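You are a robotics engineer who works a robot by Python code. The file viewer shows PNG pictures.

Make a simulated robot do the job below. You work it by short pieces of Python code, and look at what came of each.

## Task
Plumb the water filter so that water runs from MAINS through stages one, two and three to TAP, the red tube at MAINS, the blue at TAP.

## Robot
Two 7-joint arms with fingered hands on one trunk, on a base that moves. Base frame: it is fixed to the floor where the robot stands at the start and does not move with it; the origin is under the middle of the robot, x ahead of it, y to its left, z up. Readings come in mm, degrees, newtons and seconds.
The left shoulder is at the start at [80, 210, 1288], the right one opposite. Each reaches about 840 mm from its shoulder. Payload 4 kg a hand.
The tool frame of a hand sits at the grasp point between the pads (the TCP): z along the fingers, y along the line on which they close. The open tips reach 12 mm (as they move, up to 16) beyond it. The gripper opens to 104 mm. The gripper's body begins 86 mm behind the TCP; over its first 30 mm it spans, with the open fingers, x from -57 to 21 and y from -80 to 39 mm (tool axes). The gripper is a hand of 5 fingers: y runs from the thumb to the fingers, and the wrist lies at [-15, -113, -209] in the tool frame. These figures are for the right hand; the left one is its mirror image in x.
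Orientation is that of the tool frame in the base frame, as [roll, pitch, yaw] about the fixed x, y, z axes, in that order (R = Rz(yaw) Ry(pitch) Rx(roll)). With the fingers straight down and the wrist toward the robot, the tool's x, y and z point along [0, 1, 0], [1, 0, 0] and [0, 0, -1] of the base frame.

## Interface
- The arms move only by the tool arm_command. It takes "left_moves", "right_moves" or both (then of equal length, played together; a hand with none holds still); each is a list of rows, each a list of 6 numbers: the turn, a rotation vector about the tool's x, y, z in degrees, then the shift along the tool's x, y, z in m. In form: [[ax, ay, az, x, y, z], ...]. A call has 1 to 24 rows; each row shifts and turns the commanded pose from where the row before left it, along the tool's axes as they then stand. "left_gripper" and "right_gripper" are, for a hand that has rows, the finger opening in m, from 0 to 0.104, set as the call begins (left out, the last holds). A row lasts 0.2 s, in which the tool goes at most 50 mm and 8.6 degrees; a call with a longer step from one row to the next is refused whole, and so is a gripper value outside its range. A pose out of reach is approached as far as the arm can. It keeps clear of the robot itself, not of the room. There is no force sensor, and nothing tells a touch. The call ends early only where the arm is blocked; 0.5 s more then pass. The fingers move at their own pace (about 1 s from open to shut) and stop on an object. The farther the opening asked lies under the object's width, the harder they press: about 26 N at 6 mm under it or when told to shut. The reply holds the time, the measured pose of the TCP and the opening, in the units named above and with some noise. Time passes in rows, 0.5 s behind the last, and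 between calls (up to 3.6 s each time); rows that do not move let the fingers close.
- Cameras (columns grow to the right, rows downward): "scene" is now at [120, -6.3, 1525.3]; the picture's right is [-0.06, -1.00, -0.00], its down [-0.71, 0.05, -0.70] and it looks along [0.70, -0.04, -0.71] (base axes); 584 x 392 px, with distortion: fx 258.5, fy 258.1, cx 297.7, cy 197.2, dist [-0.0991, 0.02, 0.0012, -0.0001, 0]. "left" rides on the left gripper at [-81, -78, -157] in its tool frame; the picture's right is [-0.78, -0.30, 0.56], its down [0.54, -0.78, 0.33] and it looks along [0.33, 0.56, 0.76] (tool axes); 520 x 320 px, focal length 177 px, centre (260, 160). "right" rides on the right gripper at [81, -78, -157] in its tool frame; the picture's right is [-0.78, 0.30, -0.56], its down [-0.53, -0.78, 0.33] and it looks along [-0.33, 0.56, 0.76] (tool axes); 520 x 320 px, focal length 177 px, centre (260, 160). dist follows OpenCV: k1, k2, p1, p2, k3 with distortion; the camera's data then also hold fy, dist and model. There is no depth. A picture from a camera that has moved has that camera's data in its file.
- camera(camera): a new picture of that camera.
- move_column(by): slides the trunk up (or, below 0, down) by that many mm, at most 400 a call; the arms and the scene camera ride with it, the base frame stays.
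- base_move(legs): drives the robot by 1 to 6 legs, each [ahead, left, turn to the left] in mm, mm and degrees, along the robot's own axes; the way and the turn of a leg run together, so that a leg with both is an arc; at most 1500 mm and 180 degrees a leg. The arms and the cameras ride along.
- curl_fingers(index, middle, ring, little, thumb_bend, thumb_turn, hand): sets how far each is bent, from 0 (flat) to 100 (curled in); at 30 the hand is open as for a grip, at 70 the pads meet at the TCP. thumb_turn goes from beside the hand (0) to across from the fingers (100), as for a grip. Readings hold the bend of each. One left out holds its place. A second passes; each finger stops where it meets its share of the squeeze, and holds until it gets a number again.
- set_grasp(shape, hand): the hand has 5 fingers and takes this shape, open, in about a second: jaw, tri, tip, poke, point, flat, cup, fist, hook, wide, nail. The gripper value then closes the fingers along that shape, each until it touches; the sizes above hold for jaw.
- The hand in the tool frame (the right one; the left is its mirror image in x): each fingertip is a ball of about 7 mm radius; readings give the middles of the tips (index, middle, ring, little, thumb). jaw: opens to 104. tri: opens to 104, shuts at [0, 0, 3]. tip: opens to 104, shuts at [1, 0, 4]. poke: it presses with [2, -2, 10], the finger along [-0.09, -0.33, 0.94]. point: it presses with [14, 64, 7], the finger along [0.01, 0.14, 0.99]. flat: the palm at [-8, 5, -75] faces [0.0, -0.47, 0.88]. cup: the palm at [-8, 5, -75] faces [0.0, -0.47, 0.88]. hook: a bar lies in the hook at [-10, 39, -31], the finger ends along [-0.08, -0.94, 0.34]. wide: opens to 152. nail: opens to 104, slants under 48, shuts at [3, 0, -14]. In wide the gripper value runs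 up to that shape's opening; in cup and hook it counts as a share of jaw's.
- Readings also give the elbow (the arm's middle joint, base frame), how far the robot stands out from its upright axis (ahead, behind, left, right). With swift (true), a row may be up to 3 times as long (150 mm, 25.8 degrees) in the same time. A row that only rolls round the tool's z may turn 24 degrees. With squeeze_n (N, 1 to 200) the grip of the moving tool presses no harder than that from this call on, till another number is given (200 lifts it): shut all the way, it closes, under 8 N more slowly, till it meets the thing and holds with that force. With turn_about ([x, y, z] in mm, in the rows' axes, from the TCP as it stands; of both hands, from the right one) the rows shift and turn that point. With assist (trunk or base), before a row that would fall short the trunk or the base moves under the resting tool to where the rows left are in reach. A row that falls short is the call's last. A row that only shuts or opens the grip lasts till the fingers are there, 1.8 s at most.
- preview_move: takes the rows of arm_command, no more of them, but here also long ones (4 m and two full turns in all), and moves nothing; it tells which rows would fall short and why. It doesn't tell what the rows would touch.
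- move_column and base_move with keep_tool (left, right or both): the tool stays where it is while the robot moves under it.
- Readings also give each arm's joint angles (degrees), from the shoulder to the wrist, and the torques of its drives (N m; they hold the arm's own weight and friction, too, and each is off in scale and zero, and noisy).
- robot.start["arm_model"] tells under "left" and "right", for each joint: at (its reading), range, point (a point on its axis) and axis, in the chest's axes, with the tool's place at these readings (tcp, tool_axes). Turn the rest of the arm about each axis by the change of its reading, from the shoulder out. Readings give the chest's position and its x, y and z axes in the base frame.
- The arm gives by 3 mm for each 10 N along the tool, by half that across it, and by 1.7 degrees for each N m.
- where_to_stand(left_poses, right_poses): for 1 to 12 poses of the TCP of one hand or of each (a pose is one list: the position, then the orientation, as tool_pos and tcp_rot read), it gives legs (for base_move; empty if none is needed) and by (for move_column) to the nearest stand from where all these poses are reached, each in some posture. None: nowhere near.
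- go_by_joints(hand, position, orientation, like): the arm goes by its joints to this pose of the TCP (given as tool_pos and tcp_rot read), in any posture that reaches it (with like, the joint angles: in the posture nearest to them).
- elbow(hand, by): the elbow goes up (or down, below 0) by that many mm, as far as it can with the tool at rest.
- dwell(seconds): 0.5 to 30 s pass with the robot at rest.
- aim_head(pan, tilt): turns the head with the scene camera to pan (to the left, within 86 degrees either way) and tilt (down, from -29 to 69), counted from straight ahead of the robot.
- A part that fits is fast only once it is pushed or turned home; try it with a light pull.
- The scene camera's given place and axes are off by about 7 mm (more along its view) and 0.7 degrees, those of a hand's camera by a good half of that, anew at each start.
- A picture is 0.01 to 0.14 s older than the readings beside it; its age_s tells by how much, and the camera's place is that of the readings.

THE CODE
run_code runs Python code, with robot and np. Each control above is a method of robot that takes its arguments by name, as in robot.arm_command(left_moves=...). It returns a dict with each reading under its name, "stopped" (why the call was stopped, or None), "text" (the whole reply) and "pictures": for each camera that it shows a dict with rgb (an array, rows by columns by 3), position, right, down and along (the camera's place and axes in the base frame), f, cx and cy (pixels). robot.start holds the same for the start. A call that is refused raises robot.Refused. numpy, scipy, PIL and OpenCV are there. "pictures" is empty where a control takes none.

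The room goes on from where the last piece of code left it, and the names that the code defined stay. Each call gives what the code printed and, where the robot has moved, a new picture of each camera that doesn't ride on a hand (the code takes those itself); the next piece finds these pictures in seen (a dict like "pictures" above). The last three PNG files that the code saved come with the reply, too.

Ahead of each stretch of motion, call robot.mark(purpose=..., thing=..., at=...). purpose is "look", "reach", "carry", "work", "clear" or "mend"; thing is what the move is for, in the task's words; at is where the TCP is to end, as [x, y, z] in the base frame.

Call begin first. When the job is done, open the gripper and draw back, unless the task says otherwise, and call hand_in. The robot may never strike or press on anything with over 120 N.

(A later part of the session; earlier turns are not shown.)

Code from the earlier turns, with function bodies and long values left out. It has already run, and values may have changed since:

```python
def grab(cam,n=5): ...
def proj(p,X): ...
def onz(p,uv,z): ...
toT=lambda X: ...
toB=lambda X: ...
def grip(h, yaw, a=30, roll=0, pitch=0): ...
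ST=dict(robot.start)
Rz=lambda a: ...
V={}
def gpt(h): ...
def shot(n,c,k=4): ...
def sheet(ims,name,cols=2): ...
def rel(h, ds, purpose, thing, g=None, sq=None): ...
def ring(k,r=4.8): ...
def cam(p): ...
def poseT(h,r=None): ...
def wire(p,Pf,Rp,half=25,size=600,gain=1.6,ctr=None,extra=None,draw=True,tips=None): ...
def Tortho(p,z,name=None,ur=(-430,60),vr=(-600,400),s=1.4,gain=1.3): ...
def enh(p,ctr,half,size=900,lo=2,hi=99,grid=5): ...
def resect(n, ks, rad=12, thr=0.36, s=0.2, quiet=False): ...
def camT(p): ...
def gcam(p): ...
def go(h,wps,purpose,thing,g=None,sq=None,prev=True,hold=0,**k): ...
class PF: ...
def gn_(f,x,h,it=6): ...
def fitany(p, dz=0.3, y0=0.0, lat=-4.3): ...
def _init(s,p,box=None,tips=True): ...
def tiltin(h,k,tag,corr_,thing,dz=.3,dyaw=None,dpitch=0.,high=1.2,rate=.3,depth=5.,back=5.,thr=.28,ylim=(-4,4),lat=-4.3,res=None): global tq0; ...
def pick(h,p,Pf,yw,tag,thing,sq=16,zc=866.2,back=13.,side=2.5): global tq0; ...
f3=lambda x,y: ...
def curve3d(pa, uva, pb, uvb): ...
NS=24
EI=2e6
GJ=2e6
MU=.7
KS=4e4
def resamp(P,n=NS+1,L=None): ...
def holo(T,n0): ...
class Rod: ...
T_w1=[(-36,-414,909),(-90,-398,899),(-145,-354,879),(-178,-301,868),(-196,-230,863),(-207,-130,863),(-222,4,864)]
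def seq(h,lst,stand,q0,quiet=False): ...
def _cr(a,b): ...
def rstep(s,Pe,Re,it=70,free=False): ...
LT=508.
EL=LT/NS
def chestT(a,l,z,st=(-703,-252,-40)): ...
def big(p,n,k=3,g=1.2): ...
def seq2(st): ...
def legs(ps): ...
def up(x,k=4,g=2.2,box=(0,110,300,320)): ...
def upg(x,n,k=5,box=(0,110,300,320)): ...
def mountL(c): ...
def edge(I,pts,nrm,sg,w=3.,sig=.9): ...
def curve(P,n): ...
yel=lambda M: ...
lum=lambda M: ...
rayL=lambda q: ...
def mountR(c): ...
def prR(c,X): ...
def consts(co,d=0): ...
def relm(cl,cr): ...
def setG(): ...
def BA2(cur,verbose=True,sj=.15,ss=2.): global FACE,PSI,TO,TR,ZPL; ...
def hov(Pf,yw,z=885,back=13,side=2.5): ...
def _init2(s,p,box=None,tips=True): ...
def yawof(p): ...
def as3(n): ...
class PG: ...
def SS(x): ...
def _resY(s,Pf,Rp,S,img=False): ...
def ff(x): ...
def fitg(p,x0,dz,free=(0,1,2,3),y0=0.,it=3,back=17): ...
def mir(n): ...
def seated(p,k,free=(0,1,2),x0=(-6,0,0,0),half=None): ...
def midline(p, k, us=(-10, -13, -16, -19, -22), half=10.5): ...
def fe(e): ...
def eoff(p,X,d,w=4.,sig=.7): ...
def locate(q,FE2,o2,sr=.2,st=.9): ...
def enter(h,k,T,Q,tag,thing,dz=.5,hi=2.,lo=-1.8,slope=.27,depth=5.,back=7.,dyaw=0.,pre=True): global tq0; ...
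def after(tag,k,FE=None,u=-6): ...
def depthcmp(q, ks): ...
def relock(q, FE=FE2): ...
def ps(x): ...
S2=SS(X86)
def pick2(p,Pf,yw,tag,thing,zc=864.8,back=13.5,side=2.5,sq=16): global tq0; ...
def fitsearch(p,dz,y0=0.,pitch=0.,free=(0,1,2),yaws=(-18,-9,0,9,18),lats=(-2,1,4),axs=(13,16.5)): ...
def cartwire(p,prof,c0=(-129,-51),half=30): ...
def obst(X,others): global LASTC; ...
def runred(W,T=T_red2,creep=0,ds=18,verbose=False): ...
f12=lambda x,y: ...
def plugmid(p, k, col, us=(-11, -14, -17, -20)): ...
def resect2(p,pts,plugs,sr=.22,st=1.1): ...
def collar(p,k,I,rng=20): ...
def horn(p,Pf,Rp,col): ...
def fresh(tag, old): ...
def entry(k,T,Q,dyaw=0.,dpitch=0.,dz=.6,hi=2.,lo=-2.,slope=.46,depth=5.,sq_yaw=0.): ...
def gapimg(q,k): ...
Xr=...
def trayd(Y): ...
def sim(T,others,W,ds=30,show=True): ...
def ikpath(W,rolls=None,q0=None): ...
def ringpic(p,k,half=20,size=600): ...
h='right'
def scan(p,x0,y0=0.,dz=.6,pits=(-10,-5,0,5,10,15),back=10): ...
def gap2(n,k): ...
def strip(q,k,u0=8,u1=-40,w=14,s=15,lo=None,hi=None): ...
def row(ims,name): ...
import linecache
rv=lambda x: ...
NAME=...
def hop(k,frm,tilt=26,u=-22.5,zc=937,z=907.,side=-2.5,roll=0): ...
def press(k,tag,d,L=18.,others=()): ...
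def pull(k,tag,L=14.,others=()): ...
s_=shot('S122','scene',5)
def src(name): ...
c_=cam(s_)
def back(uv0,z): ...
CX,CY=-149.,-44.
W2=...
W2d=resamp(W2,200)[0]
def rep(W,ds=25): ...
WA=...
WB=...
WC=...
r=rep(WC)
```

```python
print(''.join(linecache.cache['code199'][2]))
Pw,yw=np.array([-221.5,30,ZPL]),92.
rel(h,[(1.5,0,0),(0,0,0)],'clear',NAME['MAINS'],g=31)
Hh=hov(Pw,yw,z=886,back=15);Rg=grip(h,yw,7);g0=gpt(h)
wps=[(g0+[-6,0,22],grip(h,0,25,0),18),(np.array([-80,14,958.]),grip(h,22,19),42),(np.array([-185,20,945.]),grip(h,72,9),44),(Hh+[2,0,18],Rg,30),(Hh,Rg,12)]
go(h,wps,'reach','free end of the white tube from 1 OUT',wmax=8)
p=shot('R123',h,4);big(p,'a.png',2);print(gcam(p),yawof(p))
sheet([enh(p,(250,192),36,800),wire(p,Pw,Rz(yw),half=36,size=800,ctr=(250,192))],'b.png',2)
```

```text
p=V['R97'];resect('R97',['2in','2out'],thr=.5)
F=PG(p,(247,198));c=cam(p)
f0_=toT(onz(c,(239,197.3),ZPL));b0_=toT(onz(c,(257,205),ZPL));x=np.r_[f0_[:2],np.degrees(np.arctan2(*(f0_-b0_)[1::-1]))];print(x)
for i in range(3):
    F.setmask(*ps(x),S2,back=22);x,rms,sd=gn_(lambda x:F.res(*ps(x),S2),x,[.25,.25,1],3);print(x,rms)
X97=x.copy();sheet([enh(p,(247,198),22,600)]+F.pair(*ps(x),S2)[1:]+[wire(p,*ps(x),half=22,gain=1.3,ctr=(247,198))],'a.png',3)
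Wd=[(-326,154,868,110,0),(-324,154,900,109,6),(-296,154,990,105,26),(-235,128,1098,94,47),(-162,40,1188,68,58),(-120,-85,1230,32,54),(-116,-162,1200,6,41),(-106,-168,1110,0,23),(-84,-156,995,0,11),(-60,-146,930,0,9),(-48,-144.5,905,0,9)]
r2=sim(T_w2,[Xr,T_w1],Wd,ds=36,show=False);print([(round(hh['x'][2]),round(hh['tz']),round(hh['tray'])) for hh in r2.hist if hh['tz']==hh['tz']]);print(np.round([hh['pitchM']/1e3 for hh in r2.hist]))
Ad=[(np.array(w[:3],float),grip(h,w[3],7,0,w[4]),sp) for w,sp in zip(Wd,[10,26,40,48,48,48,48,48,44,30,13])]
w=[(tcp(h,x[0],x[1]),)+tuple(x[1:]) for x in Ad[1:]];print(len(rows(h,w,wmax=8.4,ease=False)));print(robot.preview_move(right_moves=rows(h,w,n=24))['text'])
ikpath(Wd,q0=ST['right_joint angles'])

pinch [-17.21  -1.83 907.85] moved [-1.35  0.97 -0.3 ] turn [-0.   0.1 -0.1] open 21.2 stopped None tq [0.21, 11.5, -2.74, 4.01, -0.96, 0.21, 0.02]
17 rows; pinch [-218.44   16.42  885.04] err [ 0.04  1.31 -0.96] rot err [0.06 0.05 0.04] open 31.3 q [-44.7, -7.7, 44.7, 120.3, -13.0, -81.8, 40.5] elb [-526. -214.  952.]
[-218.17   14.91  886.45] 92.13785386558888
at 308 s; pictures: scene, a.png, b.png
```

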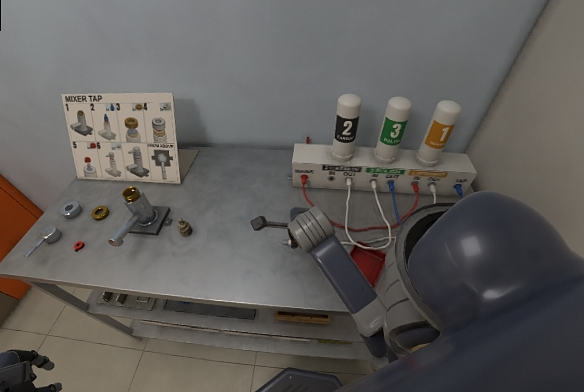

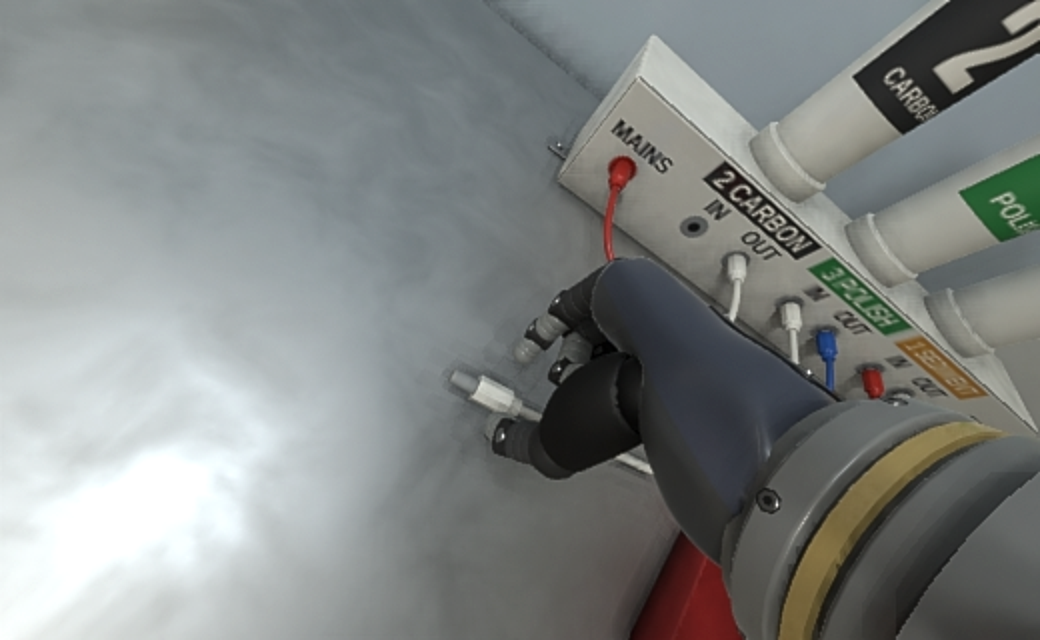

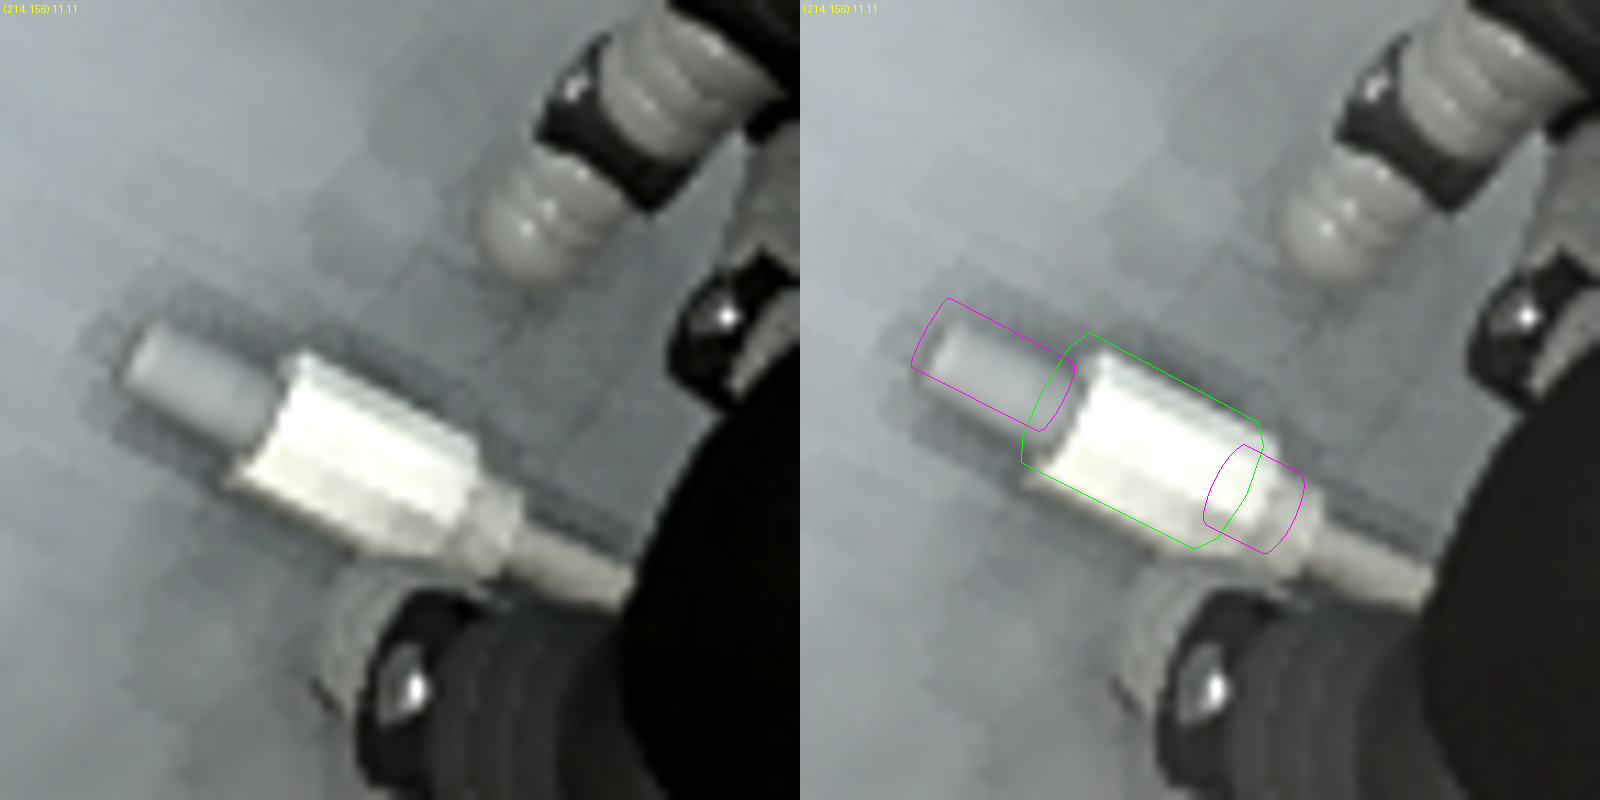

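```python
p=V['R123'];resect('R123',['2in'],thr=.5)
ps=lambda x:(np.array([x[0],x[1],ZPL]),Rz(x[2]))
F=PG(p,(245,196));x=np.array([-222.7,27.8,92.])
for i in range(3):
    F.setmask(*ps(x),S2,back=22);x,rms,sd=gn_(lambda x:F.res(*ps(x),S2),x,[.25,.25,1],3);print(x,rms)
X123=x.copy();sheet([enh(p,(245,196),22,600)]+F.pair(*ps(x),S2)[1:]+[wire(p,*ps(x),half=22,gain=1.1,ctr=(245,196))],'a.png',3);print(gcam(p))
```

```text
R123 2in [346.4  113.17] [ 0.76 -0.02] 0.26
R123 e [-0.   -0.08 -0.02 -0.53 -0.04  0.25] ['2in']
[-222.8    29.     92.43] 0.13954645195777424
[-222.84   29.17   92.76] 0.13841254875044837
[-222.84   29.17   92.73] 0.1387682758262984
[-218.28   15.55  885.89]
at 308 s; pictures: a.png
```

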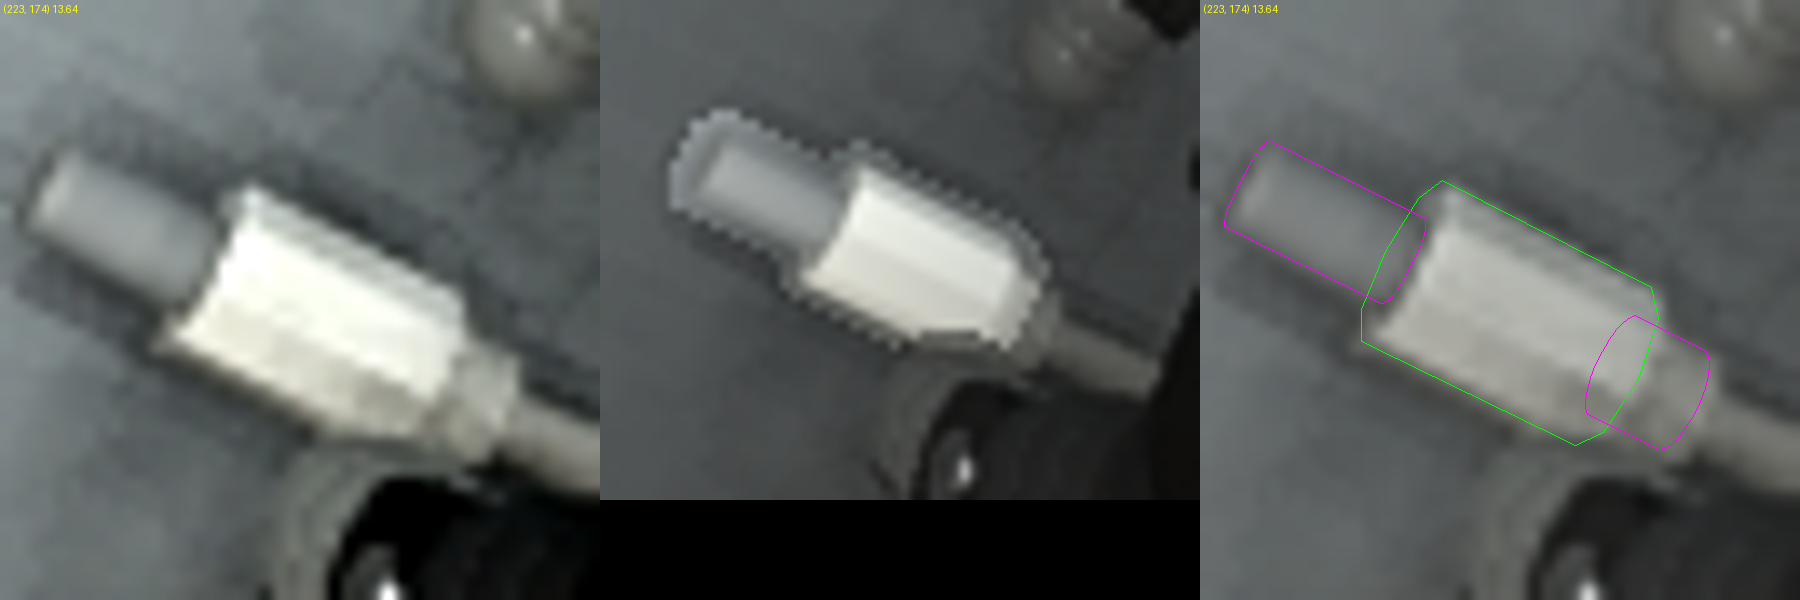

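```python
q=pick2(V['R123'],np.r_[X123[:2],ZPL],X123[2],'R124','free end of the white tube from 1 OUT',zc=864.8,back=15.)
q2=shot('R125',h,1)
x,rms,sd,Pf_,R_,F=fitsearch(q2,.6,yawof(q2));print(x,rms,Pf_);X125=x
sheet([enh(q,(250,192),30,600),enh(q2,(250,192),30,600),wire(q2,Pf_,R_,half=30,size=600,gain=1.2,ctr=(250,192))],'a.png',3)
```

```text
d [ -1.35  -1.25 -21.09] dyaw 0.5526244265263074
down [-219.81   13.93  865.85] -2.687340927038953
pinch [-220.26   13.71  865.65] moved [-0.45 -0.22 -0.2 ] turn [-0.  -0.  -0.1] open 10.9 stopped None tq [0.09, 0.77, 0.79, 5.11, -0.42, 0.64, -0.03]
shut [-219.92   14.5   865.01] [0.2, 8.6, 4.0] [0.2, -16.4, 2.7] [-0.63 -1.09  0.44]
[15.06  5.07  1.58  0.  ] 0.12041187212095424 [-226.07   29.3   865.61]
at 311 s; pictures: scene, a.png
```

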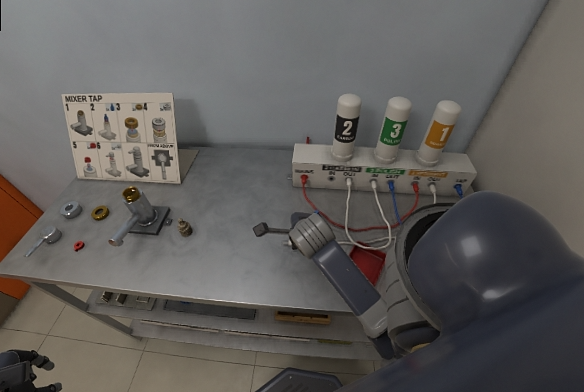

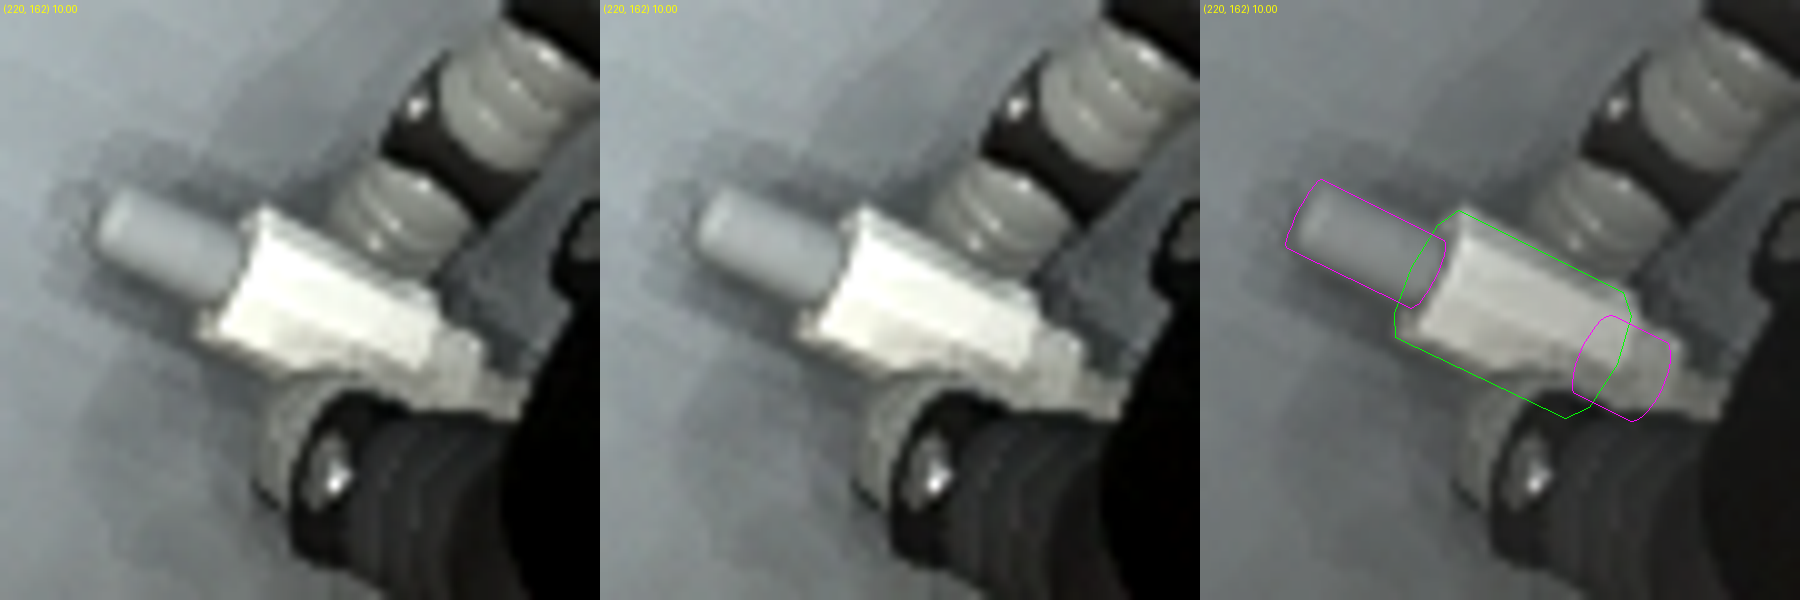

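```python
g0=gpt(h);R0=poseT(h)[1]
Wd=[(-217,15,890,91,3,20),(-192,5,928,80,10,32),(-154,-34,944,58,11,34),(-115,-71,937,32,11,34),(-80,-90,918,8,10,28),(-45,-93,906.5,-4,9,17)]
wps=[(g0+[0,0,9],R0,9)]+[(np.array(w[:3],float),grip(h,w[3],7,0,w[4]),w[5]) for w in Wd]
go(h,wps,'carry','white tube, end for stage two IN',sq=16,wmax=8.4,ease=False)
p=shot('R126',h,3);print(gcam(p),yawof(p),ST['right_fingertips'][0],ST['right_fingertips'][4],ST['right_opening'])
big(p,'b.png',2)
x,rms,sd,Pf,Rp,F=fitsearch(p,.6,yawof(p),5,yaws=(-9,0,9,18,27),lats=(1,4,6));print(x,rms,Pf+Rp[:,0]*S2['Ls'])
sheet([enh(p,(246,186),40,800),wire(p,Pf,Rp,half=40,size=800,gain=1.5,ctr=(246,186),extra=[ring('2in'),ring('2in',12)])],'a.png',2)
```

```text
15 rows; pinch [-43.65 -93.01 905.64] err [ 1.35 -0.02 -0.86] rot err [-0.07  0.09  0.35] open 10.0 q [-14.7, 44.9, 51.7, 73.4, -73.6, -92.1, 98.6] elb [-400.   12. 1030.]
[-42.99 -92.33 906.77] -3.5747599285901352 [0.2, 8.6, 4.0] [-0.2, -14.7, 3.4] 10.0
[13.36  2.56  8.    5.  ] 0.26117145488886034 [-13.43 -87.49 909.95]
at 314 s; pictures: scene, b.png, a.png
```

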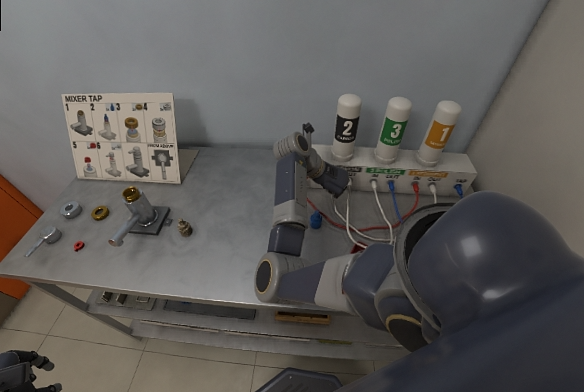

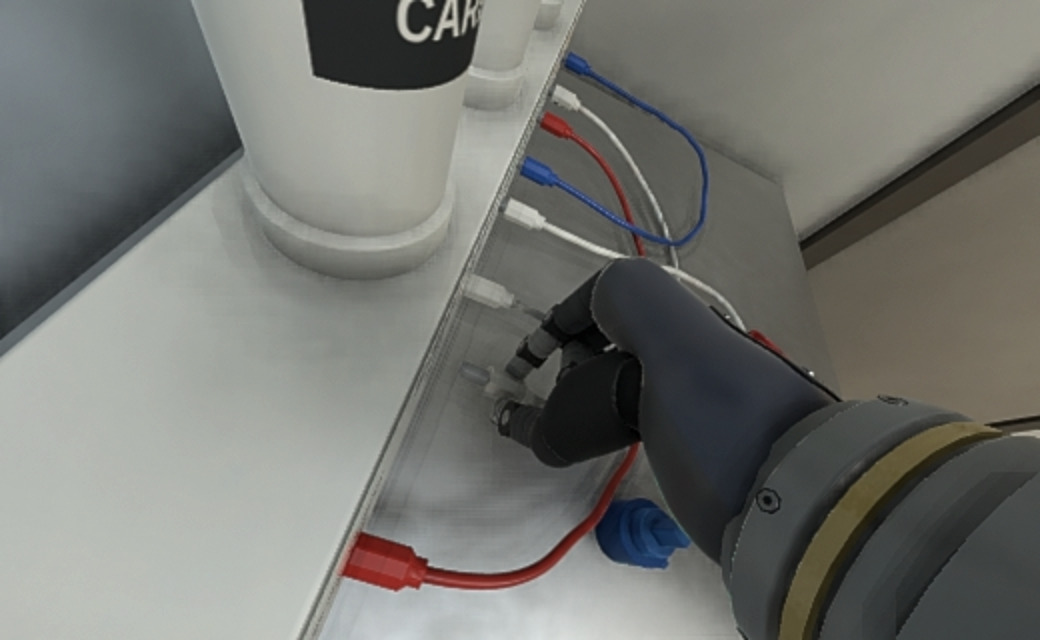

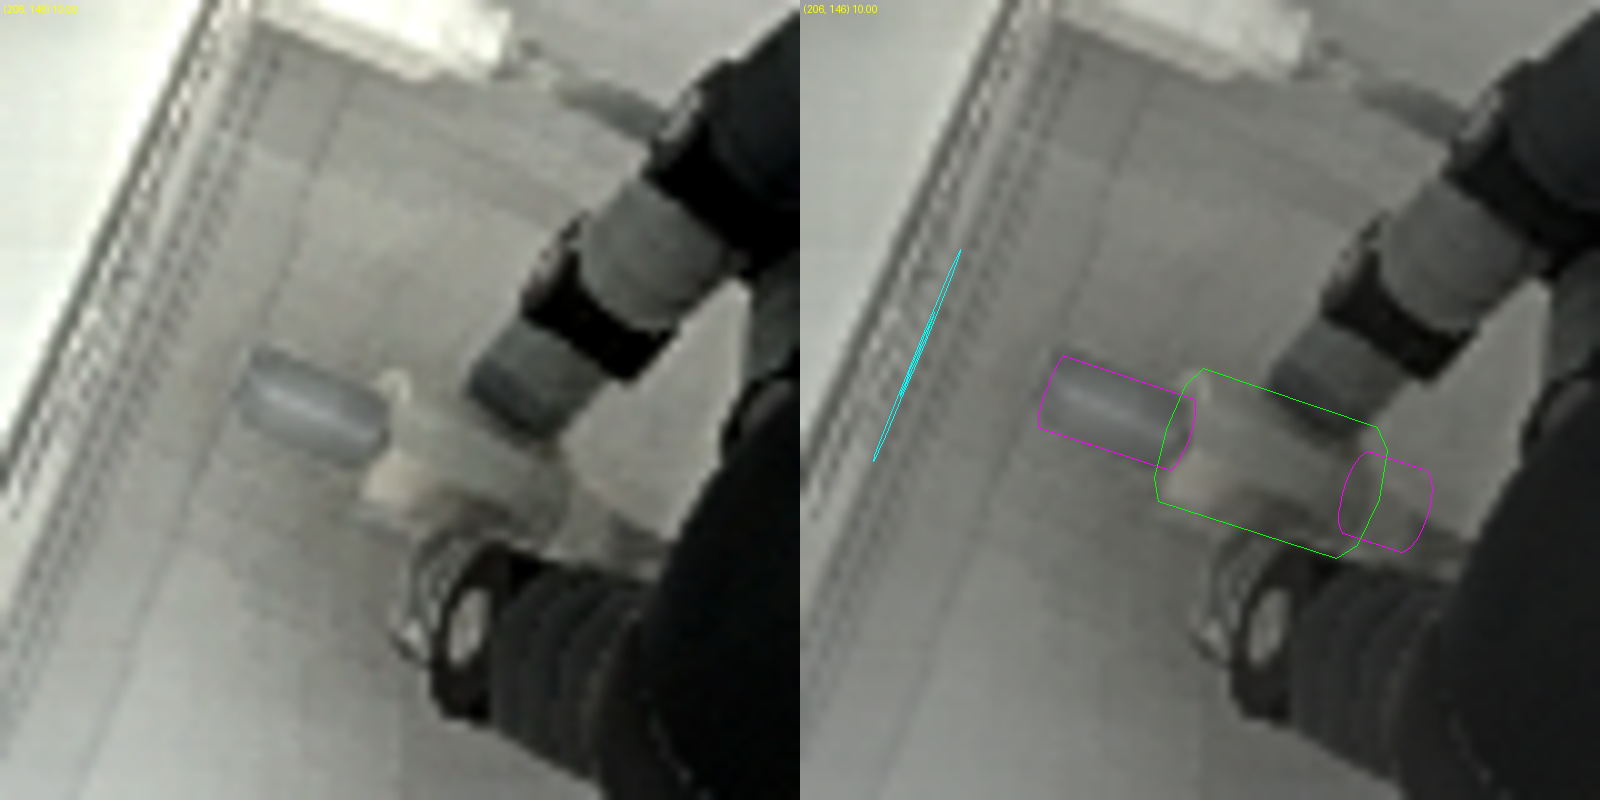

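```python
p=fresh('R127',V['R126'])
o=resect2(p,[],[('MAINS','red'),('3out','blue'),('1in','red'),('TAP','blue')])
y0=yawof(p)
x,rms,sd,Pf,Rp,F=fitsearch(p,.6,y0,10,yaws=(-9,0,9,18,27),lats=(1,4,6));print(x,rms,Pf+Rp[:,0]*S2['Ls'])
F=scan(p,x,y0,pits=(0,5,10,15,20,25))
sheet([enh(V['R126'],(242,186),24,600),enh(p,(242,186),24,600),wire(p,Pf,Rp,half=24,size=600,gain=1.7,ctr=(242,186),extra=[ring('2in'),ring('2in',12)])],'a.png',3)
row([strip(p,k,lo=30,hi=140) for k in('MAINS','2in','2out','3in')],'b.png');print(camT(p)[0])
```

```text
[('MAINS', np.float64(1.2), np.float64(14.4)), ('3out', np.float64(0.95), np.float64(14.5)), ('1in', np.float64(1.02), np.float64(13.3)), ('TAP', np.float64(1.3), np.float64(14.4))]
e [ 0.11  0.04  0.01  0.13 -0.56  0.55] res [-0.1  0.1  0.1 -0.1] g [-42.95 -93.5  906.79] [ 0.04 -1.17  0.02]
[17.48  0.01 17.54 10.  ] 0.2654242261587374 [-10.72 -85.45 913.25]
0 [16.69  1.92 13.96] 0.4167 face 10.4 tip [-10.44 -85.62 907.39]
5 [16.56  1.93 14.38] 0.3843 face 15.3 tip [-10.73 -85.42 910.25]
10 [16.77  2.74 12.06] 0.3618 face 19.1 tip [-10.63 -85.94 913.12]
15 [18.32  1.54 16.14] 0.3644 face 25.0 tip [-10.27 -84.67 916.33]
20 [17.34  3.11 12.14] 0.3847 face 28.4 tip [-11.55 -85.67 918.88]
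25 [15.92  3.17 10.24] 0.4144 face 32.7 tip [-13.8  -86.93 920.98]
[  -4.21  -12.95 1088.72]
at 318 s; pictures: a.png, b.png
```

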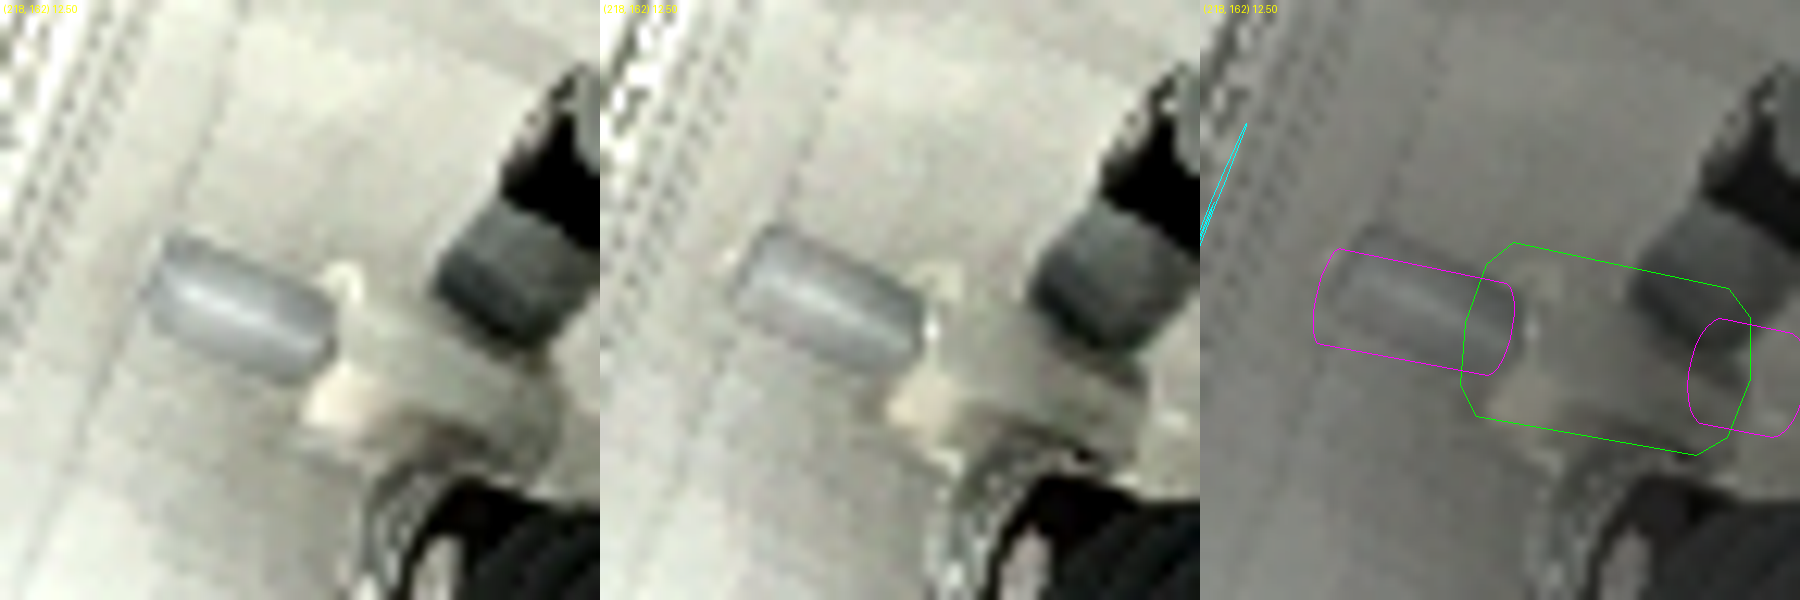

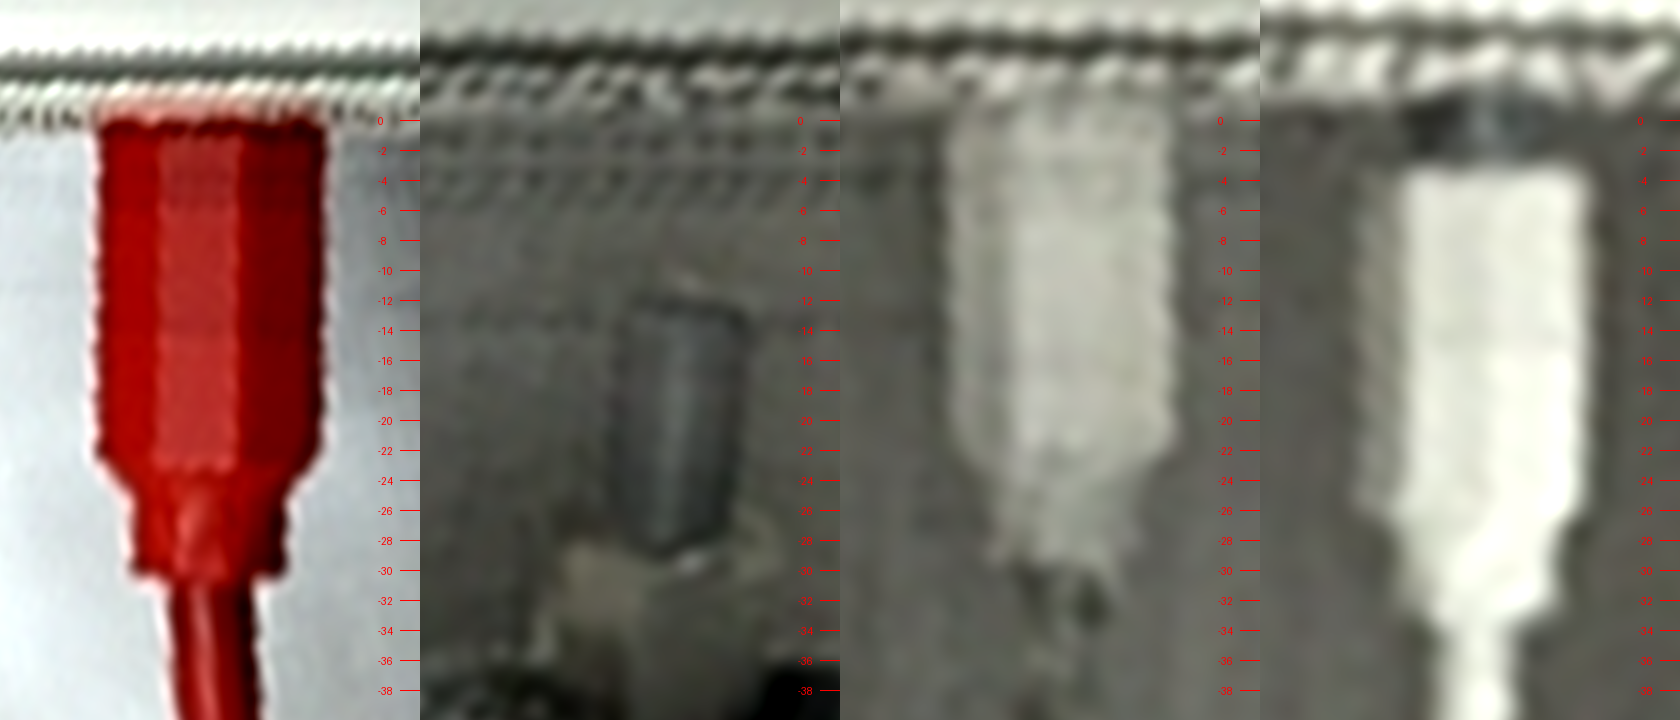

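```python
pa=dict(p);pa['rgb']=np.clip(np.mean([p['rgb'].astype(float)]+[grab(h,4)['rgb'].astype(float)]*4,0)+.5,0,255).astype(np.uint8)
Q=gcam(pa);ims=[]
for pit in(5,10,15,20):
    x,rms,sd,Pf,Rp,F=fitg(pa,[14.+.1*pit,3.5,1.5+.41*pit,pit],.6,(0,1,2),y0,it=2,back=8);print(pit,x,round(rms,3),'tip',Pf+Rp[:,0]*S2['Ls']);ims.append(wire(pa,Pf,Rp,half=20,size=500,gain=2.2,ctr=(243,187)))
F=scan(pa,[15,3.5,5.5,10],y0,pits=(0,5,10,15,20,25),back=8)
sheet([enh(pa,(243,187),20,500,lo=15)]+ims+[F.ims[1].resize((500,500))],'a.png',3)
row([strip(pa,'2in',lo=40,hi=105),strip(V['R126'],'2in',lo=40,hi=105),strip(V['R100'],'2out',u0=-45,u1=-93,w=24,lo=40,hi=170),strip(V['R107'],'2out',lo=40,hi=115)],'b.png')
```

```text
5 [14.62  1.45 13.57  5.  ] 0.237 tip [-12.59 -86.69 910.08]
10 [15.39  1.75 14.7  10.  ] 0.242 tip [-12.27 -85.72 912.88]
15 [16.67  1.49 16.87 15.  ] 0.234 tip [-11.93 -84.68 915.91]
20 [18.51  1.39 19.3  20.  ] 0.223 tip [-11.44 -83.24 919.28]
0 [15.4   2.02 16.64] 0.2473 face 11.7 tip [-12.01 -84.3  907.39]
5 [15.25  1.54 17.21] 0.237 face 16.7 tip [-12.37 -84.55 910.13]
10 [15.54  1.78 15.56] 0.2352 face 20.8 tip [-12.22 -85.2  912.91]
15 [16.75  1.79 17.24] 0.2401 face 25.9 tip [-11.87 -84.16 915.93]
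20 [14.2   1.27 20.82] 0.2352 face 32.7 tip [-15.56 -83.73 917.8 ]
25 [15.69 -2.56 28.01] 0.2319 face 40.1 tip [-16.77 -84.06 920.88]
at 321 s; pictures: a.png, b.png
```

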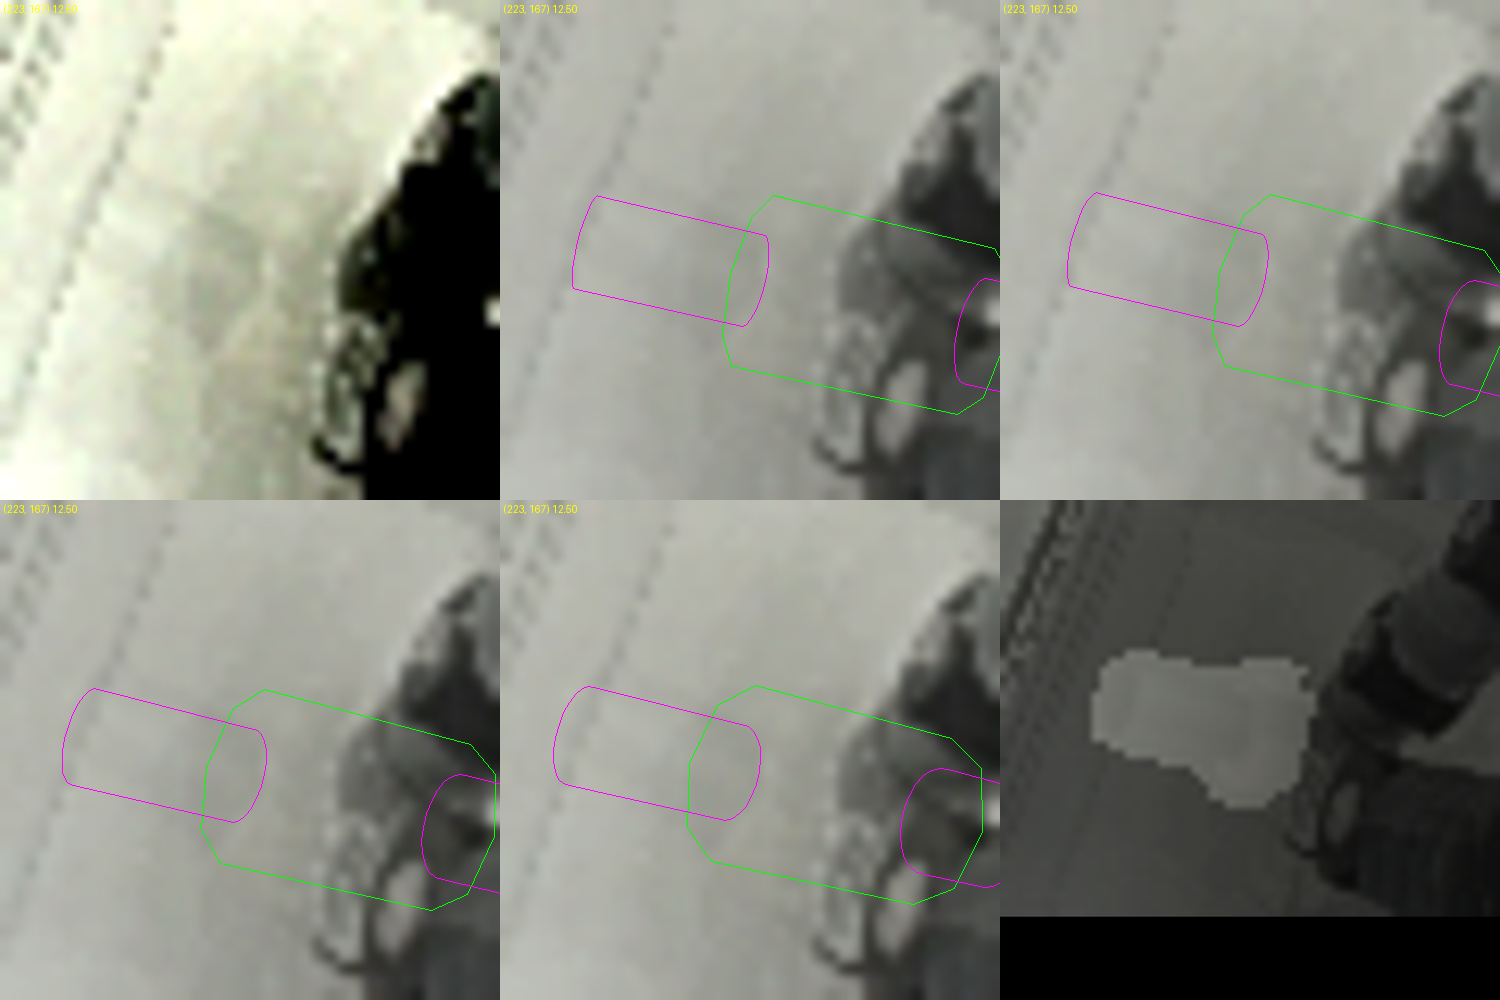

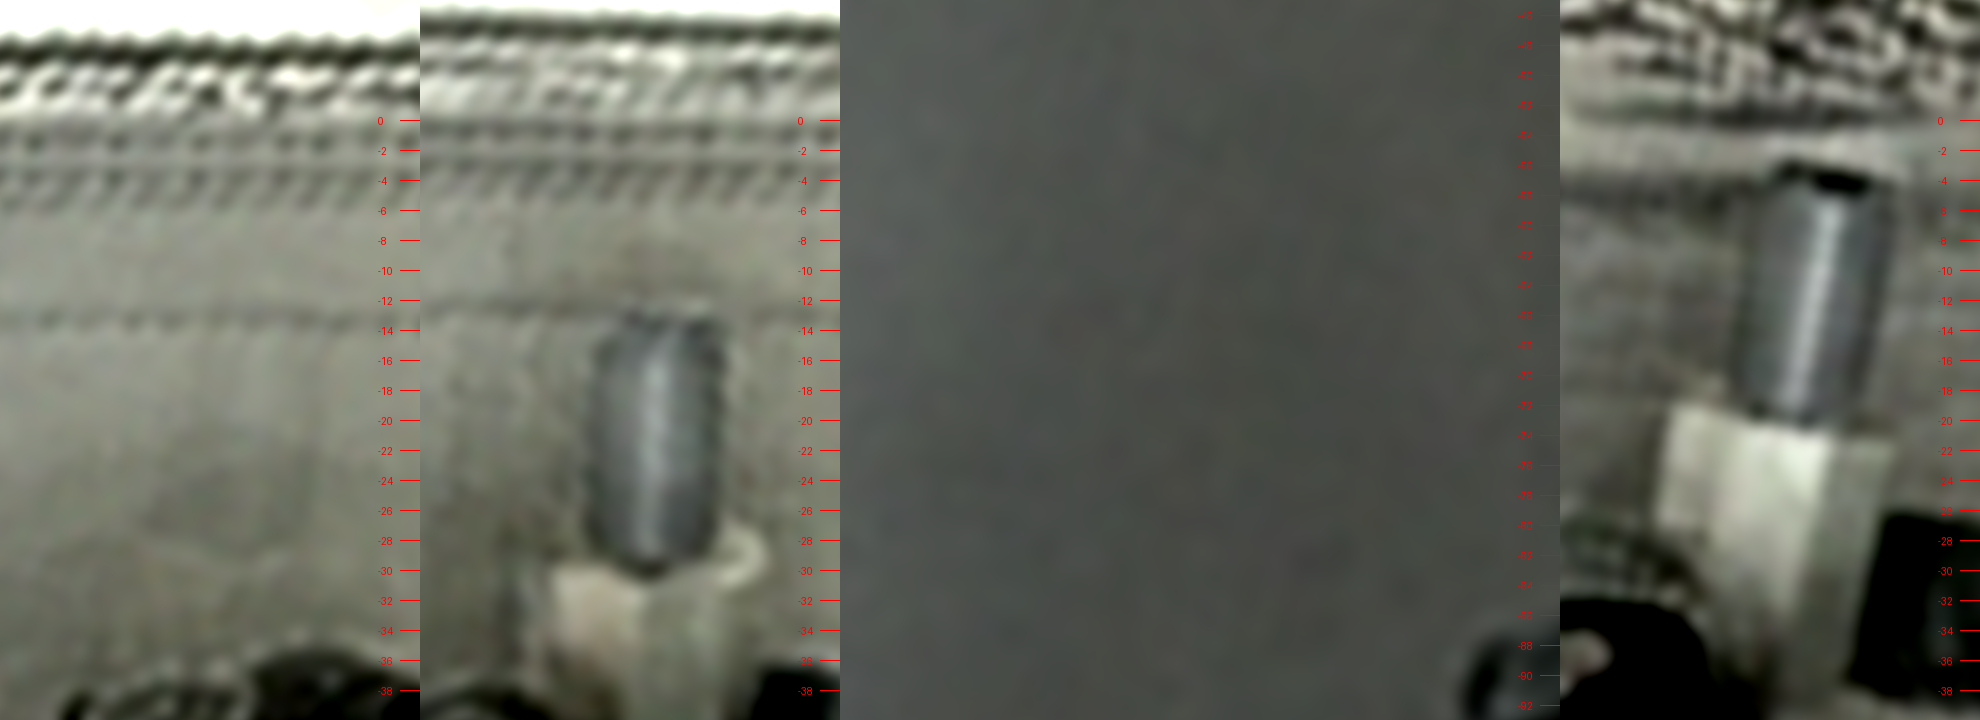

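```python
p=shot('R128',h,4);s_=shot('S128','scene',5);big(p,'a.png',3,1.4)
Tortho(s_,867.3,'b.png',ur=(-400,40),vr=(-520,160),s=2)
Tortho(p,867.3,'c.png',ur=(-260,20),vr=(-260,100),s=4,gain=1.6)
```

```text
at 321 s; pictures: a.png, b.png, c.png
```

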